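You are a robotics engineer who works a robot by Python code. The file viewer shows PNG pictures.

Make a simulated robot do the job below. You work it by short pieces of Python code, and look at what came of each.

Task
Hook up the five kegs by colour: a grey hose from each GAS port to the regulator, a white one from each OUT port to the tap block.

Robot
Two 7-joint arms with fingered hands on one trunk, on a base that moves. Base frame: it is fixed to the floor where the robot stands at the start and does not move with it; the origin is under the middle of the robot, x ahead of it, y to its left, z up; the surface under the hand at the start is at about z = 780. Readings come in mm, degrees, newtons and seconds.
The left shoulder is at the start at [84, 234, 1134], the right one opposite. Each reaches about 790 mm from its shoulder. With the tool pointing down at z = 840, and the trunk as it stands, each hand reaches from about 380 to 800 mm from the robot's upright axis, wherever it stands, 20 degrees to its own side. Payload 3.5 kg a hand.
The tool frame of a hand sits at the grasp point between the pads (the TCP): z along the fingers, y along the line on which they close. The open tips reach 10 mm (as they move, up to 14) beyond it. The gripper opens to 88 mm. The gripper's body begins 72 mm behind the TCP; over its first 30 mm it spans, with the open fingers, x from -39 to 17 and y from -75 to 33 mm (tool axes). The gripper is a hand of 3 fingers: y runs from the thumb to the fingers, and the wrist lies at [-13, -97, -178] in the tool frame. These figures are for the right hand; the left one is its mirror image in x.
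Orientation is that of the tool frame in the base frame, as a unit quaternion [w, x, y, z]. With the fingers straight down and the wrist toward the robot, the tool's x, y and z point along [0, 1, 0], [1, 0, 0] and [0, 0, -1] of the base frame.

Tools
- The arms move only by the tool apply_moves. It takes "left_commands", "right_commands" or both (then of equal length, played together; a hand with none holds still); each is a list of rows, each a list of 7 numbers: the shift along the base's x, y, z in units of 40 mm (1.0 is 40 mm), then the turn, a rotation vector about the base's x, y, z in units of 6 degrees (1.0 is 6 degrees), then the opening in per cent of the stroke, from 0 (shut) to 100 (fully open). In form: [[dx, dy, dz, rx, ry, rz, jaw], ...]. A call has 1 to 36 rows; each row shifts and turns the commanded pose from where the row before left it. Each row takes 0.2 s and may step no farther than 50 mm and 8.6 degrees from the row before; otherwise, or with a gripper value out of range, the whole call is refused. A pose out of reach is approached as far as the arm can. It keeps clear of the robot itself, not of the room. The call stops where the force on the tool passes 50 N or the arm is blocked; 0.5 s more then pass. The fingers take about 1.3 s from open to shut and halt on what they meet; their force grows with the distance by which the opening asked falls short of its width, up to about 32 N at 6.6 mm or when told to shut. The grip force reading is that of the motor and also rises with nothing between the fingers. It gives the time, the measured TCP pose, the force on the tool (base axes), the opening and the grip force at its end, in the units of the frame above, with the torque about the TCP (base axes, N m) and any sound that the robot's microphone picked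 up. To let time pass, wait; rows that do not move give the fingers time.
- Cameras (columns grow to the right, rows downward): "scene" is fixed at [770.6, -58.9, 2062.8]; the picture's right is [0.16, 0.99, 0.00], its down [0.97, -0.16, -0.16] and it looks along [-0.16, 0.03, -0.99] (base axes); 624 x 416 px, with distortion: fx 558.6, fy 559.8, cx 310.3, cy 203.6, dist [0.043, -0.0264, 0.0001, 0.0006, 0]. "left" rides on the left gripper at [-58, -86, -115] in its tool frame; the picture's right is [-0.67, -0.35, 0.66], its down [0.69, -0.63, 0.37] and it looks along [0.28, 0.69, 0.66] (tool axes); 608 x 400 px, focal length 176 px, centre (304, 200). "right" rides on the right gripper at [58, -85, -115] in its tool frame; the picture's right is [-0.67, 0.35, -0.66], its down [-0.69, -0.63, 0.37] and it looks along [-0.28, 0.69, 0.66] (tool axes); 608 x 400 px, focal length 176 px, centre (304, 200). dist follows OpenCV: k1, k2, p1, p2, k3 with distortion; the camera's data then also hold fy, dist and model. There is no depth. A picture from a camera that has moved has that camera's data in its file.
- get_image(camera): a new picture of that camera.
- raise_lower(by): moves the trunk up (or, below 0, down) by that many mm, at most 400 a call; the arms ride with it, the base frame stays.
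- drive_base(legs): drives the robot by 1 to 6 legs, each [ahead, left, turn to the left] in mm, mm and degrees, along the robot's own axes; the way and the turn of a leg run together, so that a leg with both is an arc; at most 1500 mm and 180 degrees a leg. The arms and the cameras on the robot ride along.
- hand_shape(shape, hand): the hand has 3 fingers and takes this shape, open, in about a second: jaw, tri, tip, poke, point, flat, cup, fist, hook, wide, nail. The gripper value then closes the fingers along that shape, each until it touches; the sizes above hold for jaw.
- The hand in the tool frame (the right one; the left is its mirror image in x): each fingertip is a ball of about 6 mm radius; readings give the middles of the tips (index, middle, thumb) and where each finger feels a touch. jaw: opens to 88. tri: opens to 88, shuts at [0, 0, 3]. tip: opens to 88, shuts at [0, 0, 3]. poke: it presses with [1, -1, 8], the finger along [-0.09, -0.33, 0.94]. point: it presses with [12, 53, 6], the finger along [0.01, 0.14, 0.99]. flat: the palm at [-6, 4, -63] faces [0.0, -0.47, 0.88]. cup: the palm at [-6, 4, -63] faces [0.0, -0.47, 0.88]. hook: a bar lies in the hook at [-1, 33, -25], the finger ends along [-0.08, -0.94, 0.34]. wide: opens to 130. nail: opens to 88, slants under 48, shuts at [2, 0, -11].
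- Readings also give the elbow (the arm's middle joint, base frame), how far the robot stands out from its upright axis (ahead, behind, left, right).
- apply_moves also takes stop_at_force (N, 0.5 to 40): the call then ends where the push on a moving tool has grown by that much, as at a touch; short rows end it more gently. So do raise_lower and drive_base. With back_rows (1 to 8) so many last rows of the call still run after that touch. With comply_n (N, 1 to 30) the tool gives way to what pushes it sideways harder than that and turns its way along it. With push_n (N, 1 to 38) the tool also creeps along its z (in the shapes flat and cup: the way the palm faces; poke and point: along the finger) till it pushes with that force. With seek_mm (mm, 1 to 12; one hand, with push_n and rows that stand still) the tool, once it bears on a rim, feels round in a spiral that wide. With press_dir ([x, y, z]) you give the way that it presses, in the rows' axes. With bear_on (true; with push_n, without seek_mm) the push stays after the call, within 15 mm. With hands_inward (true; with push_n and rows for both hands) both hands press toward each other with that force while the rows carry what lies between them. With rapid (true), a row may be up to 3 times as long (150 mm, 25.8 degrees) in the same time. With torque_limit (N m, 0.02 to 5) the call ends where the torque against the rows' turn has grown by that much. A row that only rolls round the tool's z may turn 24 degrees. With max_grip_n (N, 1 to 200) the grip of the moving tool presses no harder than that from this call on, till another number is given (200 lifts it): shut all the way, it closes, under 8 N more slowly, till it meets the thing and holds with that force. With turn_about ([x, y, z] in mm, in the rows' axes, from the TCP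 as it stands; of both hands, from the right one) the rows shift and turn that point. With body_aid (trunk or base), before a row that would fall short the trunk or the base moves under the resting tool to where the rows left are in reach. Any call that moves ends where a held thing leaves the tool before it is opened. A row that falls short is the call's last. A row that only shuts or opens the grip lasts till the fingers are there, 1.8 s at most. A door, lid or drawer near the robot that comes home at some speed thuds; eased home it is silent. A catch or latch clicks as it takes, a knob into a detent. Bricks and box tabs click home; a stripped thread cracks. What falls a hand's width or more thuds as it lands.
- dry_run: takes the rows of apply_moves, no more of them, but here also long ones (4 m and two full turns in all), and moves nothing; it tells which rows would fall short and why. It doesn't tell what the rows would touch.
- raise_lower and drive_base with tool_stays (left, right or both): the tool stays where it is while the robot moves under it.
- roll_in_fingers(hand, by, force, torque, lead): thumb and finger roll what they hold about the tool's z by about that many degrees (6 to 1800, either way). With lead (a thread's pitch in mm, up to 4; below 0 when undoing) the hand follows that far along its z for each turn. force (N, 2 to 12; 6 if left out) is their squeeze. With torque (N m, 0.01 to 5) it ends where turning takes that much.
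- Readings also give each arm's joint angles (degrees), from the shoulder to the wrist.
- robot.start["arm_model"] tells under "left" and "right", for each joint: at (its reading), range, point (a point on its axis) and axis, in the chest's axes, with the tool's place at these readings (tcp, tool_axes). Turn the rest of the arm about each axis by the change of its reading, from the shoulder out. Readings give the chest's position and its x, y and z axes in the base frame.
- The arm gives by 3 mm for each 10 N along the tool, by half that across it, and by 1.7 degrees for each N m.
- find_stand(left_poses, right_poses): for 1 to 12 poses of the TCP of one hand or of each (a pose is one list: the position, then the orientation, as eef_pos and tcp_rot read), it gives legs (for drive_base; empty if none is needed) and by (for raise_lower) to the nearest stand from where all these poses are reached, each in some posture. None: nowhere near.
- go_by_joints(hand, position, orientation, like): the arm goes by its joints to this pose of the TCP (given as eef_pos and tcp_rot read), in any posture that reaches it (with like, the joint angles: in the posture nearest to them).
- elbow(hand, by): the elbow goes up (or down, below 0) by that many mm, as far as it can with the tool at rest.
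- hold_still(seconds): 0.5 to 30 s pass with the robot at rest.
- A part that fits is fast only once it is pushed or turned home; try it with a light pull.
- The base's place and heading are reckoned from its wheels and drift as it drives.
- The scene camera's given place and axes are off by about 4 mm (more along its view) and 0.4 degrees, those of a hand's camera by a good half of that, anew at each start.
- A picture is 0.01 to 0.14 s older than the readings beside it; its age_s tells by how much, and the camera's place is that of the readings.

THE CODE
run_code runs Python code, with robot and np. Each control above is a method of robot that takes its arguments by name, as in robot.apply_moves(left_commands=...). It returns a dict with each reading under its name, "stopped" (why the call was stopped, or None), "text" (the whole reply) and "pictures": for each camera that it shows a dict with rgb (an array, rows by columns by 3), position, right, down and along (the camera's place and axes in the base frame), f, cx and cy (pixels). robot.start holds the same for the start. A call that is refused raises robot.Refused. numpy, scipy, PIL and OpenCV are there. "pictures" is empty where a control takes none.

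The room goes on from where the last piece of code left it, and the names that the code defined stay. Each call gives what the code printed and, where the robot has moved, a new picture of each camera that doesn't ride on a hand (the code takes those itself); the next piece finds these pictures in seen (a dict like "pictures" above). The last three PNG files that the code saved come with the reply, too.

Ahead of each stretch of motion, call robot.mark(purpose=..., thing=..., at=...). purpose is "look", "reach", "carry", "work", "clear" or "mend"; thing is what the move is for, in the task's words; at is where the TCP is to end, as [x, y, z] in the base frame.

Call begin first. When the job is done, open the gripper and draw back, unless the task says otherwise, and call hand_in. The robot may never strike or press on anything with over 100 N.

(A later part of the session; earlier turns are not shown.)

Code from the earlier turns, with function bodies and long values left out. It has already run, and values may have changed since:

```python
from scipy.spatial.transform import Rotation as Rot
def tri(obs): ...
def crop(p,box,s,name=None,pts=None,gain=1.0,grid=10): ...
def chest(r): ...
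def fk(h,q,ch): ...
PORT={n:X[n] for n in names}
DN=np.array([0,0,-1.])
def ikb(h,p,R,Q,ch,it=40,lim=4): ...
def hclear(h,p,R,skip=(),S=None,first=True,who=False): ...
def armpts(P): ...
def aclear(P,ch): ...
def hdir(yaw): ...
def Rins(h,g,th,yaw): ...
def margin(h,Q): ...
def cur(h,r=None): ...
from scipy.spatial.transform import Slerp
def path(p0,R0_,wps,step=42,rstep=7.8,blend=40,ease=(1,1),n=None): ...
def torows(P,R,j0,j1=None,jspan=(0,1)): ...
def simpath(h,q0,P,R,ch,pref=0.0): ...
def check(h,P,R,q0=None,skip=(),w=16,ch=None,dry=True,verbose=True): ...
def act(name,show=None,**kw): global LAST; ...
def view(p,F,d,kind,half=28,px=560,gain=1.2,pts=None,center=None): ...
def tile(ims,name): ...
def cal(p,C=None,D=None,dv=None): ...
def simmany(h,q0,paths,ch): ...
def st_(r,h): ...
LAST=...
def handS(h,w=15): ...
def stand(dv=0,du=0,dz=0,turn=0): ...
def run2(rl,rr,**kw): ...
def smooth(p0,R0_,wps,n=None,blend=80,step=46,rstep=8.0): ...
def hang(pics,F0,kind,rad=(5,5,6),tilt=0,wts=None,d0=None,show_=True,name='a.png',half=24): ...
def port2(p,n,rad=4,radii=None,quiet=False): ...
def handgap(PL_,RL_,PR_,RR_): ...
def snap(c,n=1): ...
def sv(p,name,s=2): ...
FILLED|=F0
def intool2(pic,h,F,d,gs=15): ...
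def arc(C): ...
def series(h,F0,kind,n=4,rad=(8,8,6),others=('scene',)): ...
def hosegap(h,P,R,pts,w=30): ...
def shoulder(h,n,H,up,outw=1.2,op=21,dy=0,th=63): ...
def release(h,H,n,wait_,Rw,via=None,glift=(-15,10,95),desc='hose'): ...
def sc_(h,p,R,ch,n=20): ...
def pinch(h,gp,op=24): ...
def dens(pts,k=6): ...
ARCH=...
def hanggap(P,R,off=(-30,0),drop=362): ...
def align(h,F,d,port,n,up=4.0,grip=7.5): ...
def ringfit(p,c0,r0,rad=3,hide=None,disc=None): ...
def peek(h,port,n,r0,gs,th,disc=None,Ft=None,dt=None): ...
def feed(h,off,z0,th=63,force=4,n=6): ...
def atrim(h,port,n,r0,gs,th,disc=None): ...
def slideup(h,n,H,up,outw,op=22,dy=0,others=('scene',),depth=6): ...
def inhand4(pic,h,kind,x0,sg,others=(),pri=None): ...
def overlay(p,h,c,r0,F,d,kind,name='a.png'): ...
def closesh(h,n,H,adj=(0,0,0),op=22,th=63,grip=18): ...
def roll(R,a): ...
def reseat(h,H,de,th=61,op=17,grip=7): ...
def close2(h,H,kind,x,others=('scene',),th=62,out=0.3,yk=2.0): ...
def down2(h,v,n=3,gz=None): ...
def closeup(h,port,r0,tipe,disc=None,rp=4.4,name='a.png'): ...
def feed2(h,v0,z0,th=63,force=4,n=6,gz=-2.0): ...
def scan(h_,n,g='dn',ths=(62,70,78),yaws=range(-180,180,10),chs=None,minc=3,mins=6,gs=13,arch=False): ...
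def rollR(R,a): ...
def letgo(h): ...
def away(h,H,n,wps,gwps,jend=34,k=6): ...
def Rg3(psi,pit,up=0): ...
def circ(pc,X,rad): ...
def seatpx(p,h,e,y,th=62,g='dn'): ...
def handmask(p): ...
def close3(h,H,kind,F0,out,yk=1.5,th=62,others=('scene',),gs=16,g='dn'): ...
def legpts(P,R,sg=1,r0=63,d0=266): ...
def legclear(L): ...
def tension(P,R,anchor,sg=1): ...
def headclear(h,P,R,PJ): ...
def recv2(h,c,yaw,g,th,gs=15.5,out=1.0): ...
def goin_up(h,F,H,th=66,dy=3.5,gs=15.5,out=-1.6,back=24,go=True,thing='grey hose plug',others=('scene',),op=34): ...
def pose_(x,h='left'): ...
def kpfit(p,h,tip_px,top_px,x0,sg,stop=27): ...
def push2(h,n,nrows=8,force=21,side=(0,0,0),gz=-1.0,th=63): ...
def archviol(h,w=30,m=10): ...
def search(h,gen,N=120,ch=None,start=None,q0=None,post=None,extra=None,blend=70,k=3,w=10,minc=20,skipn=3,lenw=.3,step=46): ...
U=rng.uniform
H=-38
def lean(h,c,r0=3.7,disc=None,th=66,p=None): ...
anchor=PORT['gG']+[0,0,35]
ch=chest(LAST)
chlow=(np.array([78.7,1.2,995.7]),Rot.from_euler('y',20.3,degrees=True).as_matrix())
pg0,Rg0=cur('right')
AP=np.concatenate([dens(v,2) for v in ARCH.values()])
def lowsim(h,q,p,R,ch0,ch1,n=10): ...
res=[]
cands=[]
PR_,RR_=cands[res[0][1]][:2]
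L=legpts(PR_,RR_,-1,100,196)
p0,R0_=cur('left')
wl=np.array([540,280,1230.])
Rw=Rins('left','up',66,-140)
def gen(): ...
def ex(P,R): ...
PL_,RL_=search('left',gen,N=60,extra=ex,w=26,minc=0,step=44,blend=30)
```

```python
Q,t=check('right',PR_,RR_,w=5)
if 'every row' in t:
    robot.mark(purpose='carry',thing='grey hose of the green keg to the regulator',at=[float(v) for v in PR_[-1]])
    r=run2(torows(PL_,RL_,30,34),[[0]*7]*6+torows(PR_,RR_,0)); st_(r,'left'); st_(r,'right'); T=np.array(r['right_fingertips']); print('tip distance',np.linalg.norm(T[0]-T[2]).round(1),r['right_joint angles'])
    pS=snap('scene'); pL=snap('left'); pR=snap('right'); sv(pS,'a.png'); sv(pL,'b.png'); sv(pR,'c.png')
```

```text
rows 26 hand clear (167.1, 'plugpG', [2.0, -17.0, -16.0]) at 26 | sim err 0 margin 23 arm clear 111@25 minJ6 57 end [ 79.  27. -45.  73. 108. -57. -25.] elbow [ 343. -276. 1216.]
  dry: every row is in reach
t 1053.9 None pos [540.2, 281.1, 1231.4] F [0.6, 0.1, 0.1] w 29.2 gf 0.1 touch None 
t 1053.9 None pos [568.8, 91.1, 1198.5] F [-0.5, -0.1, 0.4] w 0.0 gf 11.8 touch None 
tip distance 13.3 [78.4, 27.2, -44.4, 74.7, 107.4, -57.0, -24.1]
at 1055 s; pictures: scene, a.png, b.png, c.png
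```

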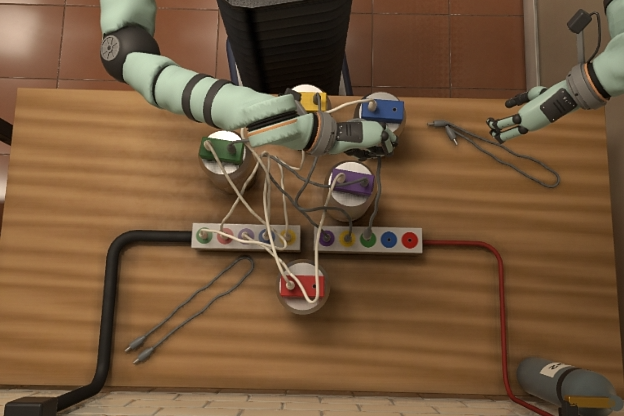

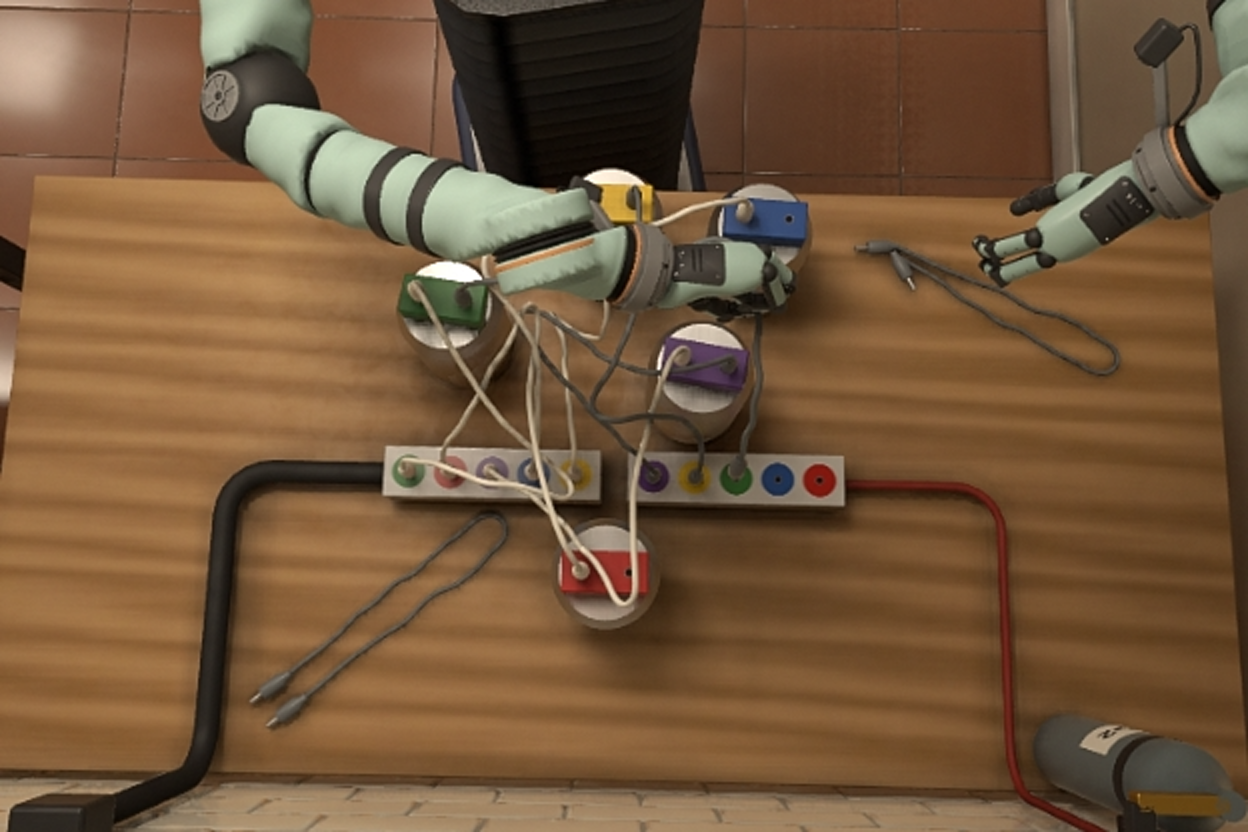

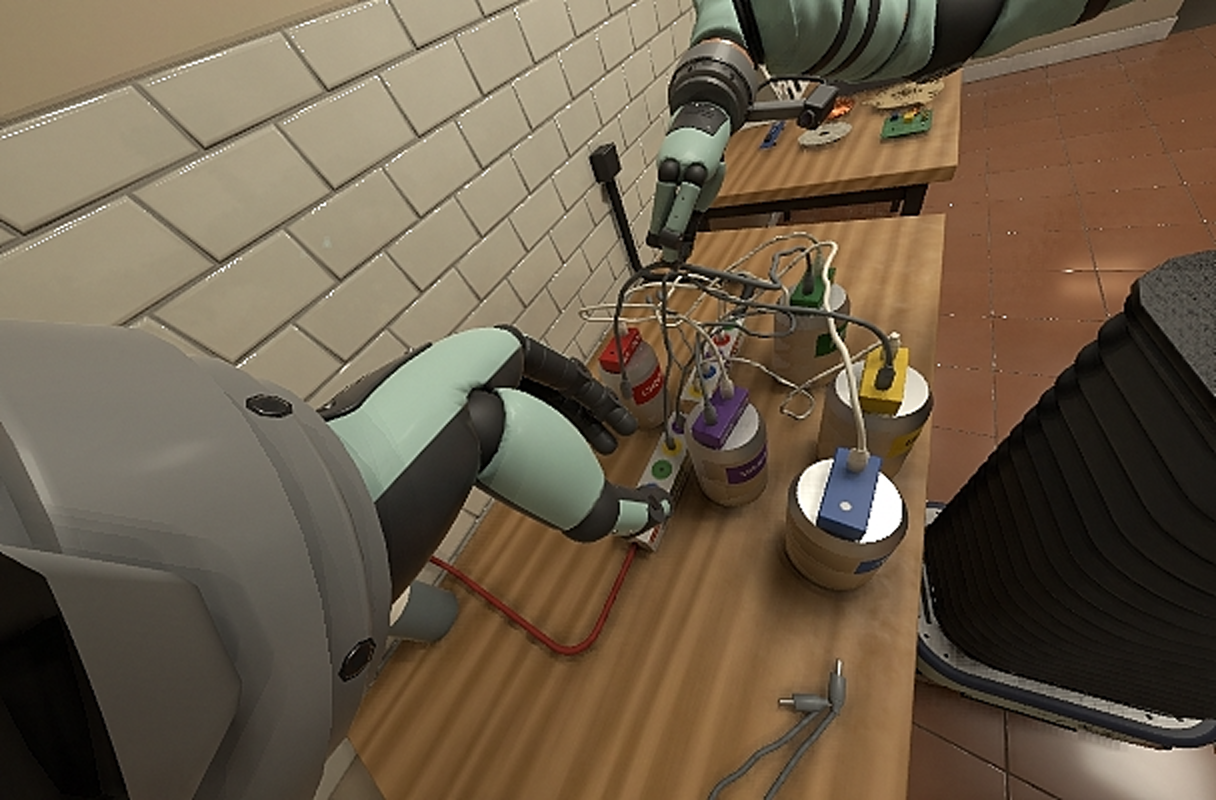

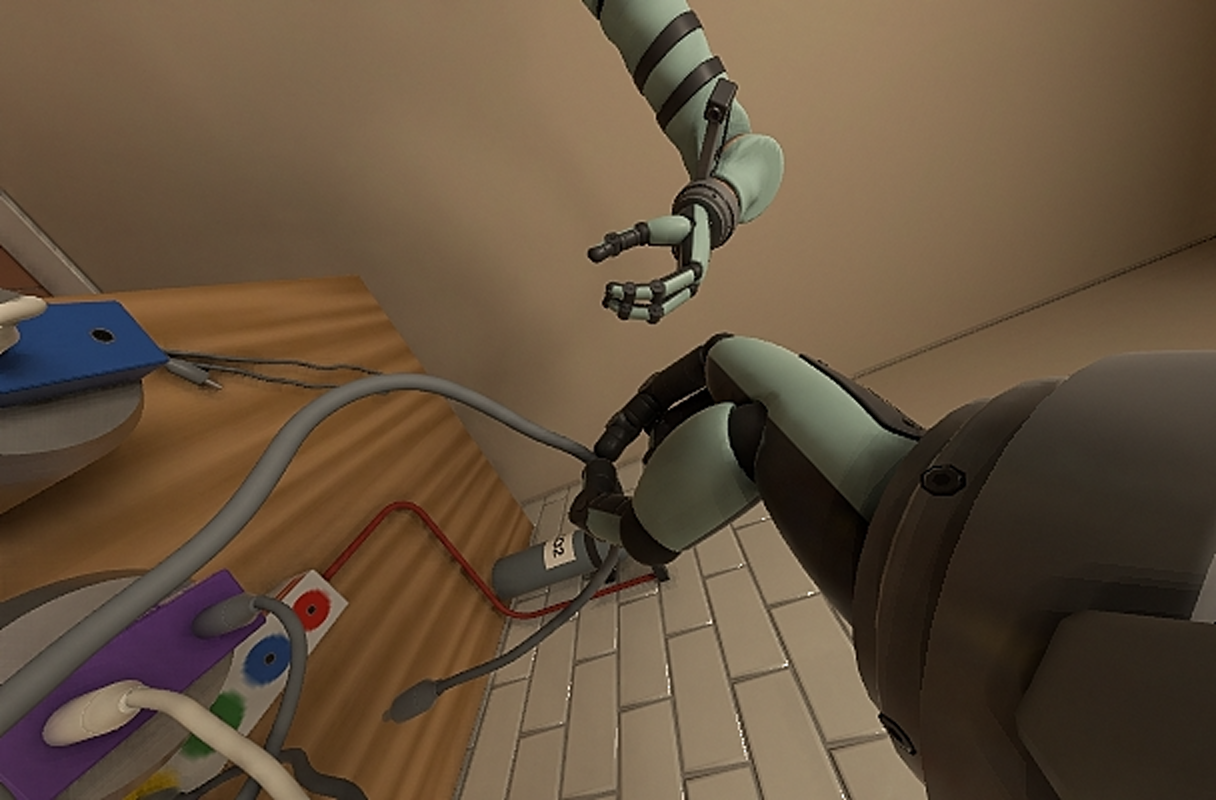

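```python
X,res_=tri([(cal(pS),(369,233)),(cal(pR),(207,350)),(cal(pL),(313,193))]); print(X.round(),res_)
F,pics=series('right',X-[0,0,12],'G',n=2,rad=(8,8,8),others=('left','scene'))
pg0,Rg0=cur('right'); x=-Rg0[:,0]; print('rel',(F-pg0).round(1),'aside',np.linalg.norm((F-pg0)[:2]).round(),'dir',np.degrees(np.arctan2(*(F-pg0)[1::-1])).round(),'tool dir',np.degrees(np.arctan2(x[1],x[0])).round(),'tilt',np.degrees(np.arcsin(x[2])).round(),search.w and cands[res[0][1]][4][2][1].round(2))
n='Rg'; PORT['Rg']=np.array([662.7,89.9,830.3])
for psi in (45,55,65,75):
  for pit in (10,20):
    for up in (0,12):
        R=Rg3(psi,pit,up); x=-R[:,0]; u=x*[1,1,0]/np.linalg.norm(x[:2]); tl=np.degrees(np.arcsin(x[2])); pe=PORT[n]-(100+.5*tl)*u+[0,0,196-.6*tl]
        print(psi,pit,up,pe.round(),'hard',hclear('right',pe,R,S=handS('right',2),who=True)[:2],'arch',{k:int(hosegap('right',[pe],[R],v,2)[0]) for k,v in ARCH.items() if k in('G2','G5','W5','W1')},'T %.0f'%tension(pe[None],R[None],anchor,-1)[0],sc_('right',pe,R,chlow,10),[int(handgap(*[np.array([z]) for z in recv2('left',PORT[n]+[0,0,8],H_,'up',66)],pe[None]+[0,0,8],R[None])[0]) for H_ in (-150,-165)])
```

```text
[ 670.   71. 1023.] [array([-0.2,  0.3]), array([ 0.4, -0.7]), array([0.2, 0. ])]
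front [ 668.6   69.4 1008.9] d [0.0, 0.0, -1.0] scores [0.24, 0.29, 0.24]
front [ 668.3   69.6 1009. ] d [0.0, 0.0, -1.0] scores [0.26, 0.29, 0.24]
mean [ 668.5   69.5 1008.9] spread [0.3 0.1 0.1]
rel [  99.7  -21.6 -189.6] aside 102.0 dir -12.0 tool dir -10.0 tilt 17.0 [[-0.9  0.   0.3]
 [ 0.2  0.9  0.4]
 [-0.3  0.4 -0.8]]
45 10 0 [ 592.  161. 1026.] hard (50.8, 'plugpG') arch {'W1': 61, 'W5': 69, 'G5': 51, 'G2': 60} T 378 11/j4=73 [21, 30]
45 10 12 [ 596.  156. 1034.] hard (49.3, 'plugpG') arch {'W1': 77, 'W5': 54, 'G5': 42, 'G2': 55} T 376 30/j4=71 [27, 34]
45 20 0 [ 592.  161. 1026.] hard (46.6, 'plugpG') arch {'W1': 35, 'W5': 55, 'G5': 35, 'G2': 27} T 378 20/j4=84 [24, 32]
45 20 12 [ 596.  156. 1034.] hard (45.0, 'plugpG') arch {'W1': 51, 'W5': 39, 'G5': 25, 'G2': 24} T 376 30/j4=82 [29, 36]
55 10 0 [ 581.  147. 1026.] hard (35.0, 'plugpG') arch {'W1': 45, 'W5': 56, 'G5': 38, 'G2': 49} T 356 4/j4=76 [26, 40]
55 10 12 [ 586.  144. 1034.] hard (35.0, 'plugpG') arch {'W1': 67, 'W5': 44, 'G5': 34, 'G2': 52} T 355 7/j4=71 [31, 43]
55 20 0 [ 581.  147. 1026.] hard (32.0, 'plugpG') arch {'W1': 20, 'W5': 40, 'G5': 27, 'G2': 19} T 356 15/j4=87 [28, 42]
55 20 12 [ 586.  144. 1034.] hard (31.8, 'plugpG') arch {'W1': 42, 'W5': 26, 'G5': 23, 'G2': 22} T 355 30/j4=83 [33, 44]
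65 10 0 [ 572.  132. 1026.] hard (19.9, 'plugpG') arch {'W1': 37, 'W5': 44, 'G5': 22, 'G2': 38} T 333 30/j4=78 [35, 52]
65 10 12 [ 578.  130. 1034.] hard (22.0, 'plugpG') arch {'W1': 64, 'W5': 35, 'G5': 19, 'G2': 46} T 334 21/j4=70 [38, 53]
65 20 0 [ 572.  132. 1026.] hard (16.5, 'plugpG') arch {'W1': 15, 'W5': 27, 'G5': 16, 'G2': 15} T 333 27/j4=87 [37, 53]
65 20 12 [ 578.  130. 1034.] hard (18.3, 'plugpG') arch {'W1': 41, 'W5': 17, 'G5': 13, 'G2': 21} T 334 27/j4=81 [40, 55]
75 10 0 [ 566.  116. 1026.] hard (7.4, 'plugpG') arch {'W1': 36, 'W5': 35, 'G5': 6, 'G2': 17} T 312 21/j4=77 [46, 64]
75 10 12 [ 572.  114. 1034.] hard (11.6, 'plugpG') arch {'W1': 66, 'W5': 27, 'G5': 5, 'G2': 32} T 313 29/j4=66 [48, 64]
75 20 0 [ 566.  116. 1026.] hard (3.6, 'plugpG') arch {'W1': 17, 'W5': 19, 'G5': 2, 'G2': -8} T 312 14/j4=85 [48, 66]
75 20 12 [ 572.  114. 1034.] hard (8.6, 'plugpG') arch {'W1': 45, 'W5': 9, 'G5': -1, 'G2': 12} T 313 30/j4=77 [49, 66]
at 1056 s; pictures: a.png
```

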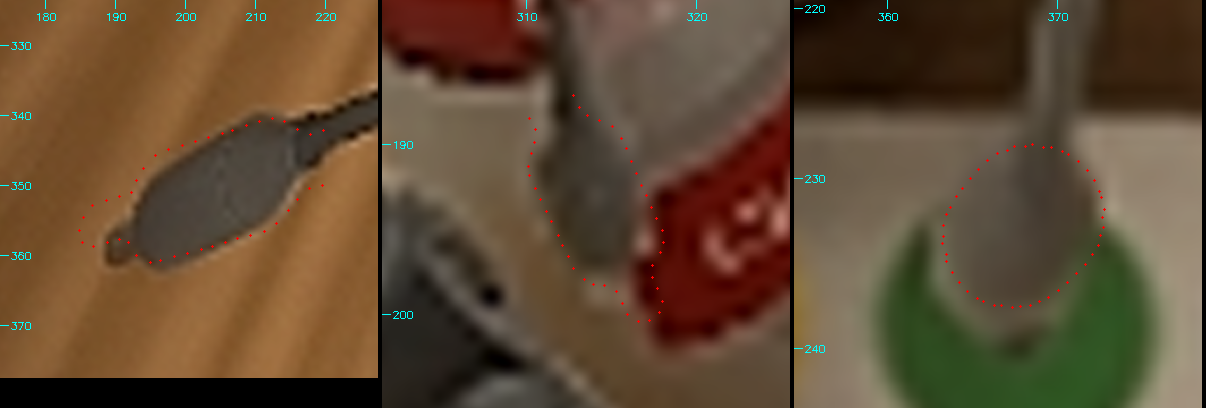

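```python
def armarch(PJ):
    Y,rr_=armpts(PJ); return (np.linalg.norm(Y[:,:,None]-AP[None,None],axis=3).min(2)-rr_).min(1)
Rf_=Rg3(62,12,12); pf=np.array([580,134,1084.])
for dzl in (245,200):
    chl=(np.array([78.7,1.2,995.7]),chlow[1]) if dzl==245 else stand(dz=-80)
    q,e,m=lowsim('right',LAST['right_joint angles'],pg0,Rg0,ch,chl); PJ0=fk('right',q,chl)[2]; print(dzl,q.round(),PJ0[3].round(),aclear(PJ0[None],chl).round(),armarch(PJ0[None]).round())
    P,R=path(pg0,Rg0,[(pf,Rf_),(pf-[0,0,50],Rf_)],step=25,blend=5); Q,e,PJ=simpath('right',q,P,R,chl); print(Q[-1].round(),PJ[:,3].round()[::2].tolist(),aclear(PJ,chl).round(),armarch(PJ).round(),e.max())
    for H_ in (-150,-160): print(H_,sc_('left',*recv2('left',PORT[n]+[0,0,8],H_,'up',66),chl),sc_('left',recv2('left',PORT[n]+[0,0,50],H_,'up',66)[0]-24*hdir(H_),Rins('left','up',66,H_),chl))
```

```text
245 [125.  36. -39.  70. 122. -80.   2.] [ 419. -255. 1116.] [48.] [46.]
[118.  32. -55.  72. 118. -75.  33.] [[420.0, -253.0, 1115.0], [423.0, -245.0, 1110.0], [425.0, -230.0, 1102.0], [431.0, -229.0, 1083.0], [435.0, -236.0, 1067.0]] [46. 43. 38. 32. 25. 18.  6. -2. -5.] [ 44.  40.  34.  27.  20.  10.  -4. -12. -15.] 2.534673856720951e-09
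-150 30/j4=54 23/j4=39
-160 25/j4=40 None
200 [115.  35. -40.  73. 119. -75.  -2.] [ 406. -264. 1133.] [70.] [69.]
[109.  29. -55.  70. 114. -70.  27.] [[407.0, -262.0, 1132.0], [409.0, -251.0, 1128.0], [411.0, -233.0, 1121.0], [415.0, -229.0, 1103.0], [417.0, -235.0, 1087.0]] [69. 65. 60. 54. 48. 41. 28. 19. 15.] [ 67.  63.  57.  45.  33.  20.   5.  -6. -11.] 3.68714413405645e-09
-150 30/j4=39 None
-160 None None
at 1056 s; pictures: none, as the robot has not moved
```

```python
def elbowsim(h,q,by,ch):
    q=np.array(q,float); p,R,PJ,_=fk(h,q,ch); z0=PJ[3,2]
    for it in range(200):
        x,Rx,PJ,A=fk(h,q,ch); J=np.r_[np.cross(A,x-PJ).T/250,A.T]; nv=np.linalg.svd(J)[2][-1]; dz=fk(h,q+nv,ch)[2][3,2]-PJ[3,2]
        if abs(PJ[3,2]-z0)>=abs(by) or abs(dz)<.05: break
        q=ikb(h,p,R,(q+nv*np.sign(dz*by))[None],ch,it=3,lim=0)[0][0]
    return q
for by in (50,80,110):
    q1=elbowsim('right',LAST['right_joint angles'],by,ch); q,e,m=lowsim('right',q1,pg0,Rg0,ch,chlow)
    P,R=path(pg0,Rg0,[(pf,Rf_),(pf-[0,0,50],Rf_)],step=25,blend=5); Q,e,PJ=simpath('right',q,P,R,chlow); print(by,q1.round(),q.round(),Q[-1].round(),PJ[-1,3].round(),aclear(PJ,chlow).min().round(),armarch(PJ).min().round(),margin('right',Q).min().round(),m)
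HEAD=np.array([205,0,1320.]); print(headclear('right',P,R,PJ))
```

```text
50 [ 87.  34. -62.  75. 121. -43. -32.] [132.  43. -57.  70. 134. -67.  -6.] [128.  37. -74.  72. 131. -60.  24.] [ 420. -247. 1117.] 46.0 8.0 28.0 30.32272487718481
80 [ 94.  37. -73.  75. 132. -35. -39.] [139.  46. -70.  70. 143. -60. -13.] [135.  38. -87.  73. 142. -52.  16.] [ 406. -245. 1148.] 76.0 24.0 17.0 20.850749113383017
110 [100.  38. -84.  75. 147. -29. -50.] [146.  48. -84.  71. 156. -53. -22.] [ 143.   37. -101.   73.  157.  -45.    5.] [ 388. -235. 1179.] 81.0 39.0 2.0 8.13781246044013
140.4076737204345
at 1056 s; pictures: none, as the robot has not moved
```

```python
robot.mark(purpose='carry',thing='grey hose of the green keg to the regulator',at=[float(v) for v in pf])
r=act('elbow',hand='right',by=65); print(r['stopped'],r['right_elbow'],r['right_joint angles'],r['right_eef_pos'])
r=act('raise_lower',by=-230,tool_stays='right'); print(r['stopped'],r['t'],r['chest position'],r['right_elbow'],r['right_joint angles'],r['right_eef_pos'],r['left_eef_pos'],r['left_joint angles'],r['left_elbow'],r['right_fingertips'])
```

```text
None [339.4, -297.6, 1285.6] [90.9, 35.9, -68.2, 75.2, 126.3, -38.6, -35.1] [568.8, 91.0, 1198.4]
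None 1061.0 [79.4, 1.6, 995.6] [387.3, -283.2, 1166.4] [136.3, 45.7, -64.0, 70.9, 138.8, -63.0, -9.0] [568.8, 89.7, 1198.9] [538.8, 281.5, 1001.5] [94.7, 88.9, -49.4, 87.2, -77.3, 99.3, 136.5] [280.8, 490.7, 1056.1] [[3.1, 4.1, -10.0], [-7.8, -1.7, -48.8], [1.8, -9.1, -10.8]]
at 1061 s; pictures: scene
```

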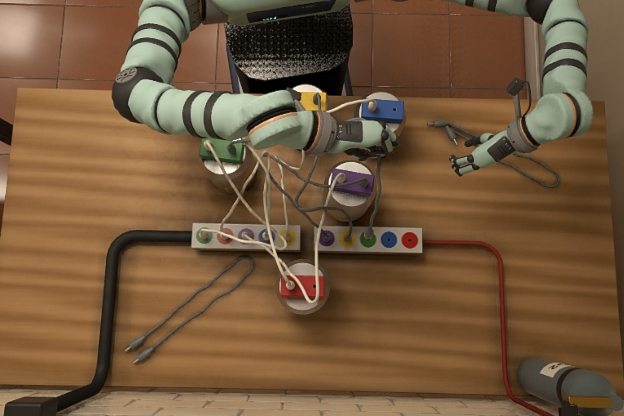

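```python
h='left'; H=-150; Hd=H+180; ch=chest(LAST); Fn=PORT['Rg']+[0,0,50]
pg0,Rg0=cur('right'); PR_,RR_=smooth(pg0,Rg0,[(pf,Rf_)],n=14); Q,t=check('right',PR_,RR_,w=3); L=legpts(PR_,RR_,-1,98,199); print(legclear(L)[0].round(),legclear(L)[1].round())
Rup=Rins('left','up',66,H); pgG,_=recv2('left',Fn,H,'up',66,out=-0.5); pre=pgG-42*hdir(H)-30*Rup[:,1]+[0,0,12]
p0,R0_=cur('left'); PL_,RL_=smooth(p0,R0_,[(np.array([645,250,965.]),Rup),(pre,Rup)],n=14); Q,t=check('left',PL_,RL_,w=30); print(pre.round(),handgap(PL_,RL_,PR_,RR_).round())
P,R=path(pre,Rup,[(pgG-24*hdir(H),Rup),(pgG,Rup),(pgG-[0,0,42],Rup)],step=15,blend=5); check('left',P,R,q0=Q[-1],w=28,dry=False); print(hosegap('left',P,R,ARCH['G2'],28))
```

```text
rows 14 hand clear (66.4, 'plugpG', [2.0, -17.0, -16.0]) at 14 | sim err 0 margin 22 arm clear 79@13 minJ6 62 end [136.  36. -79.  65. 142. -63.  20.] elbow [ 404. -233. 1154.]
  dry: every row is in reach
[49. 49. 48. 47. 45. 42. 39. 36. 36. 36. 37. 38. 39. 39. 40.] [79. 78. 76. 73. 69. 61. 54. 50. 37. 30. 29. 30. 26. 24. 23.]
rows 14 hand clear (81.0, 'plugRy', [-5.0, 36.0, -17.0]) at 14 | sim err 0 margin 36 arm clear 64@13 minJ6 99 end [106.  44. -62.  38. -89. 103. 115.] elbow [ 430.  316. 1022.]
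  dry: every row is in reach
[685. 137. 911.] [200. 199. 197. 193. 187. 181. 170. 160. 137. 112.  91.  78.  71.  67.  66.]
rows 9 hand clear (18.1, 'plugRy', [-5.0, 35.0, -17.0]) at 9 | sim err 0 margin 37 arm clear 54@2 minJ6 89 end [ 98.  45. -58.  54. -89.  89. 129.] elbow [426. 331. 983.]
[75 70 61 50 38 25 21 20 20 20]
at 1062 s; pictures: scene
```

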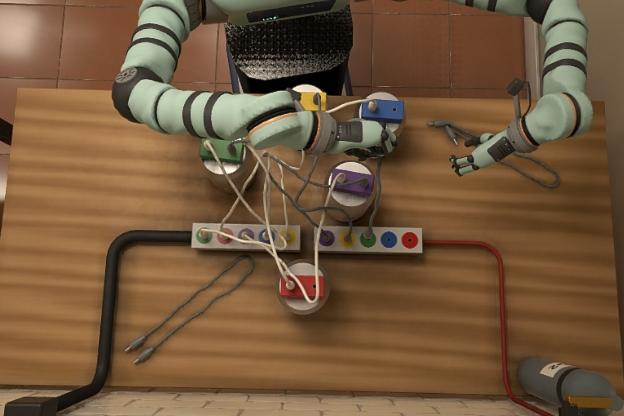

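```python
PL_,RL_=smooth(p0,R0_,[(np.array([645,255,965.]),Rup),(pre-12*Rup[:,1]+[0,0,3],Rup)],n=14)
robot.mark(purpose='reach',thing='grey hose plug for the green regulator port',at=[float(v) for v in pgG])
r=run2(torows(PL_,RL_,34),torows(PR_,RR_,0)); st_(r,'left'); st_(r,'right'); print(r['right_elbow'],r['left_elbow'],r['right_fingertips'])
F,pics=series('left',Fn,'G',n=3,rad=(18,18,14),others=('right','scene'))
tile([view(p,F,DN,'G') for p in pics],'a.png'); sv(pics[0],'b.png'); sv(pics[1],'c.png')
```

```text
t 1065.4 None pos [679.0, 147.5, 913.6] F [-1.1, 0.1, 0.5] w 29.2 gf 0.0 touch None 
t 1065.4 None pos [579.3, 134.1, 1083.0] F [-0.4, -0.7, -0.6] w 0.0 gf 12.0 touch None 
[399.8, -238.6, 1156.4] [420.4, 332.2, 1027.6] [[3.1, 4.1, -10.0], [-7.8, -1.7, -48.8], [1.8, -9.1, -10.8]]
front [661.1 107.2 873.8] d [0.0, 0.0, -1.0] scores [0.22, 0.23, 0.24]
front [661.1 107.3 874. ] d [0.0, 0.0, -1.0] scores [0.22, 0.22, 0.24]
front [661.2 107.2 873.8] d [0.0, 0.0, -1.0] scores [0.23, 0.23, 0.24]
mean [661.1 107.2 873.9] spread [0.1 0.1 0.2]
at 1065 s; pictures: scene, a.png, b.png, c.png
```

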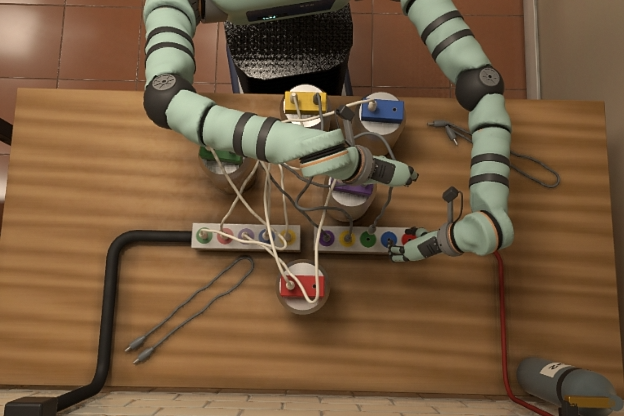

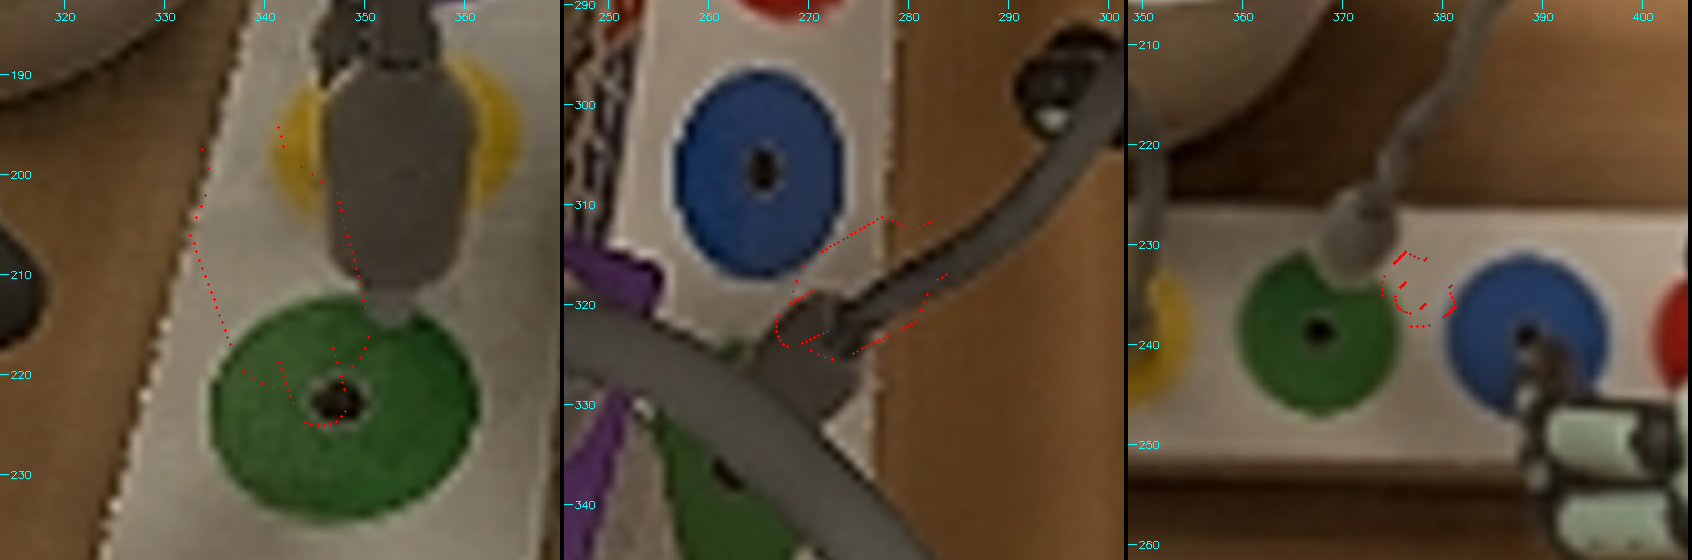

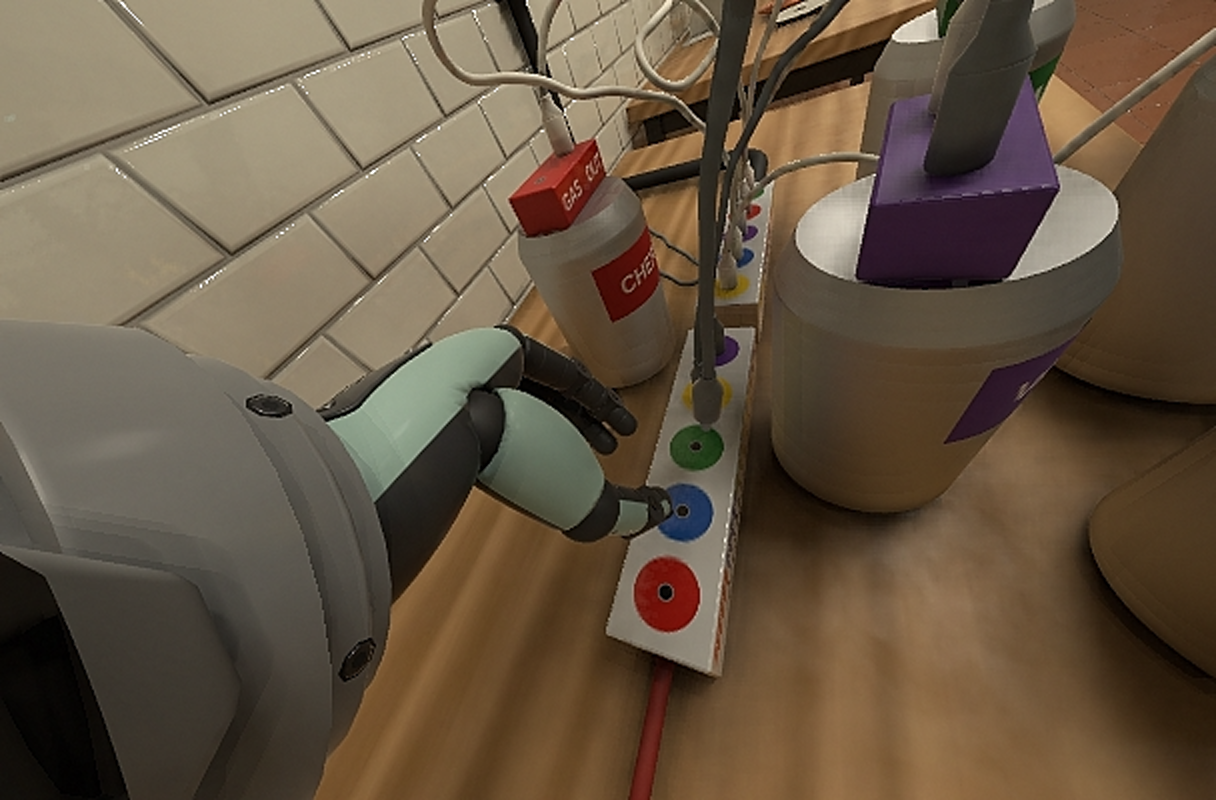

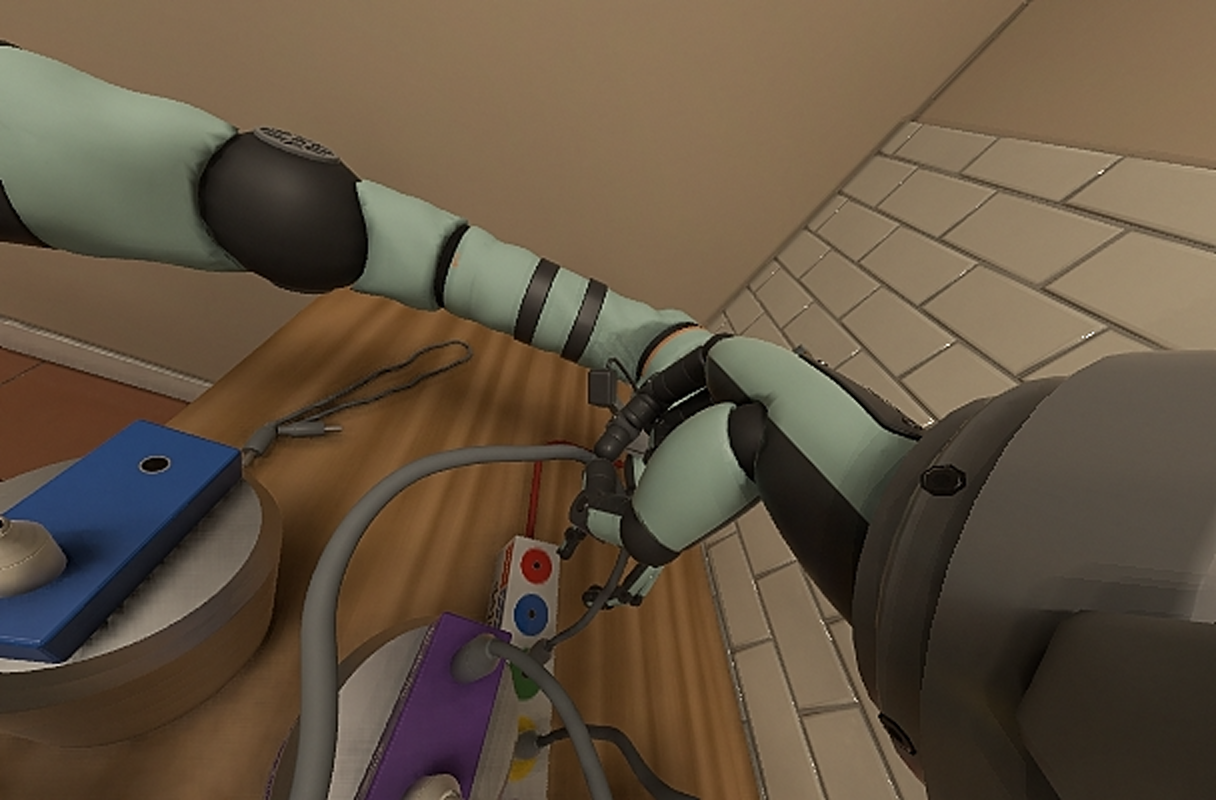

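```python
X,res_=tri([(cal(pics[0]),(353.5,201)),(cal(pics[1]),(269,326)),(cal(pics[2]),(371.5,229.3))]); print(X.round(1),res_)
act('hold_still',seconds=0.6)
pics=[snap('left',2),snap('right',2),snap('scene',2)]; F,d=hang(pics,X-[0,0,13],'G',rad=(3,3,3),tilt=9,wts=[1,.6,.6]); tile([view(p,F,d,'G') for p in pics],'a.png'); print(port2(pics[0],'Rg'))
```

```text
[648.7  96.5 884.6] [array([-0.1,  0.2]), array([0.2, 1.1]), array([ 0.6, -0.3])]
front [651.9  94.3 874.9] d [0.16, -0.11, -0.98] scores [0.42, 0.2, 0.26]
port Rg off [0.2 0.1] radii [ 3.5 17.9] score 0.43
[662.9  90.  830.3]
at 1066 s; pictures: scene, a.png
```

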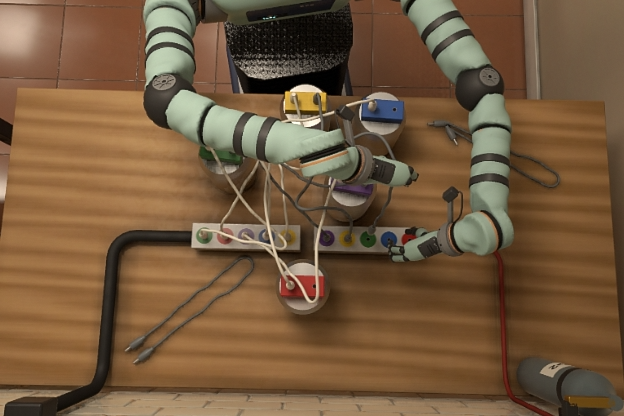

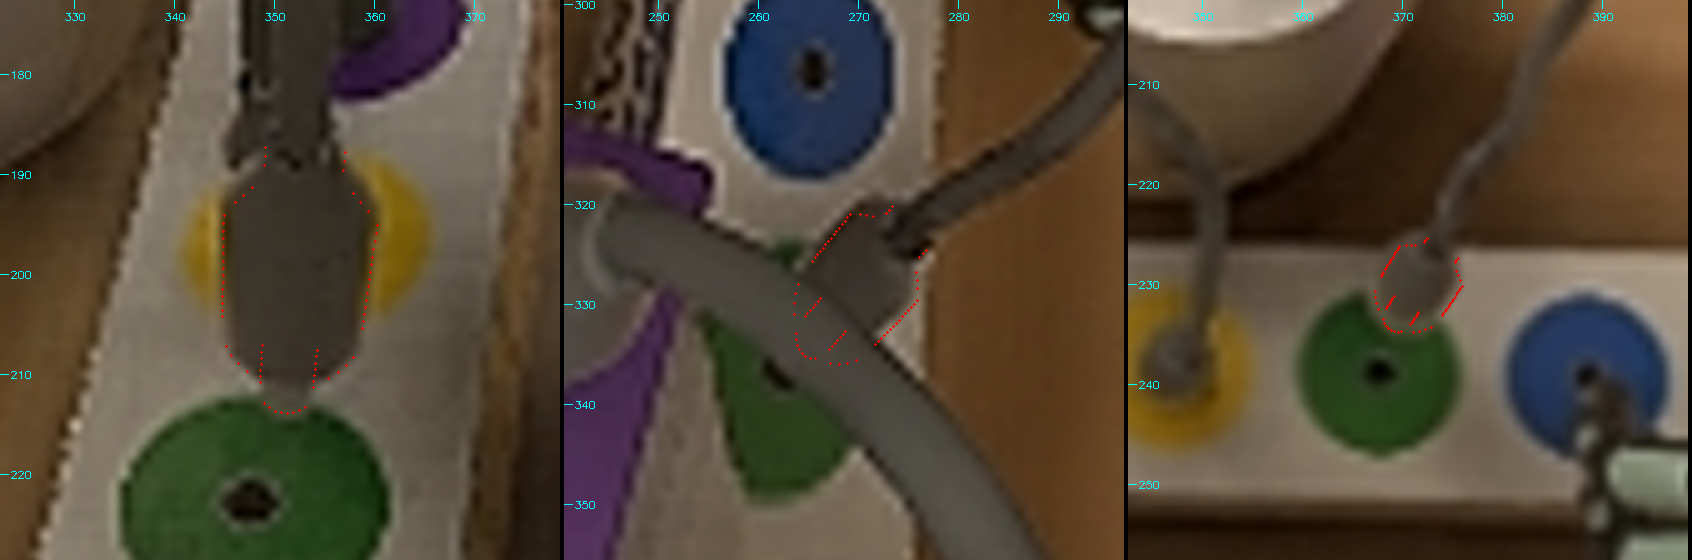

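```python
gpnt=F-15.5*d; Fe=gpnt-[0,0,15.5]
P,R=goin_up('left',Fe,H,dy=1.5,out=-0.3,go=False); print(hosegap('left',P,R,[F-35*d,F-35*d+[-14,10,60],F-35*d+[-35,22,120]],30))
P,R=goin_up('left',Fe,H,dy=1.5,out=-0.3,thing='grey hose plug for the green regulator port')
act('hold_still',seconds=0.5)
pics=[snap('left',2),snap('right',2),snap('scene')]
F2,d2=hang(pics,F,'G',rad=(3,3,2),tilt=10,wts=[1,.5,.6]); intool2(pics[0],'left',F,d); intool2(pics[0],'left',F2,d2)
tile([view(p,F2,d2,'G') for p in pics],'a.png'); crop(pics[0],(273,195,363,275),10,'b.png',gain=2.0,grid=5);
```

```text
rows 7 hand clear (29.4, 'plugRy', [-5.0, 36.0, -17.0]) at 7 | sim err 0 margin 40 arm clear 75@3 minJ6 91 end [ 99.  49. -58.  60. -88.  91. 132.] elbow [ 420.  349. 1002.]
  dry: every row is in reach
gap to plug axis [35 31 23 16 11  6  4  5] hose [37 34 27 22 19 16 16 14]
[38 35 29 24 22 18 12  9]
rows 7 hand clear (29.4, 'plugRy', [-5.0, 36.0, -17.0]) at 7 | sim err 0 margin 40 arm clear 75@3 minJ6 91 end [ 99.  49. -58.  60. -88.  91. 132.] elbow [ 420.  349. 1002.]
  dry: every row is in reach
gap to plug axis [35 31 23 16 11  6  4  5] hose [37 34 27 22 19 16 16 14]
t 1068.5 None pos [648.9, 96.3, 891.9] F [-0.4, -0.5, -0.2] w 29.2 gf 0.0 touch None 
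[-0.5 -1.5 -0.9] elbow [414.7, 348.7, 1002.9]
front [649.9  92.2 874.4] d [0.15, -0.2, -0.97] scores [0.32, 0.22, 0.26]
plug in tool: along 15.4 out 0.6 y 0.9 theta 119.0
plug in tool: along 15.9 out -1.4 y 0.7 theta 116.1
at 1069 s; pictures: scene, a.png, b.png
```

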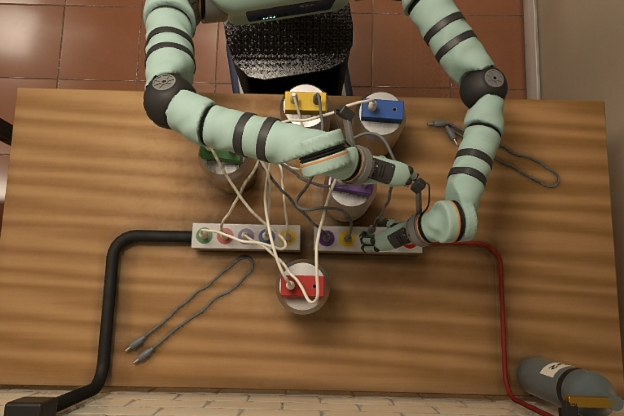

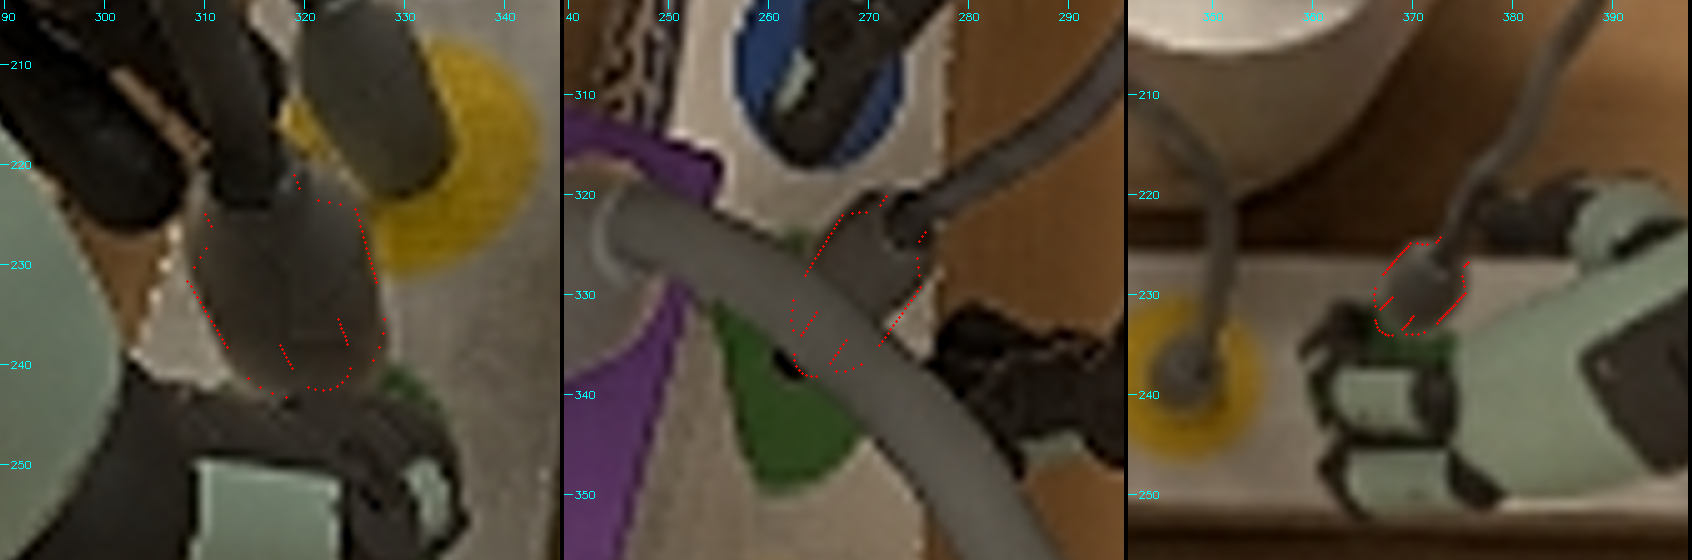

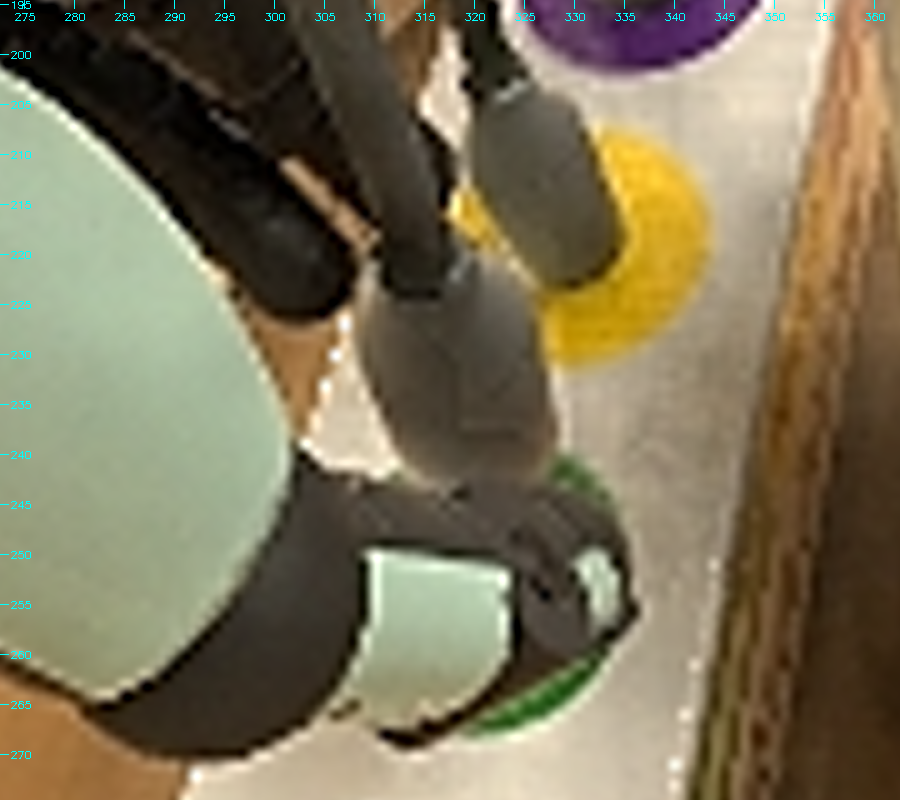

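```python
F0=F2-15.5*d2-[0,0,15.5]
s_=close3('left',Hd,'G',F0,out=1.1,th=114,gs=15.5,yk=1.0)
print(LAST['left_fingertips'],LAST.get('left_touch'))
pics=[snap('left',3),snap('right',2),snap('scene',2)]
crop(pics[0],(290,210,345,265),16,'b.png',gain=2.0,grid=5); tile([crop(pics[1],(245,305,295,355),12,gain=2,grid=5),crop(pics[2],(350,210,400,260),12,gain=1.5,grid=5)],'a.png')
```

```text
left over [-1.9  0.6 -0.8]
t 1071.9 None pos [646.1, 95.4, 891.1] F [0.8, 0.2, -0.8] w 13.6 gf 5.2 touch [[-2.6, 7.9, 2.2], [7.5, 8.1, 4.9], [0.2, -6.6, 2.9]] 
t 1071.9 gf 5.2 w 13.6 centre [-0.6  1.1] ridges -4.4 3.2 tips y [ 12.   11.  -12.3]
[[-4.9, 12.0, 2.4], [9.6, 11.0, 2.0], [0.4, -12.3, 1.7]] [[-2.6, 7.9, 2.2], [7.5, 8.1, 4.9], [0.2, -6.6, 2.9]]
at 1072 s; pictures: scene, b.png, a.png
```

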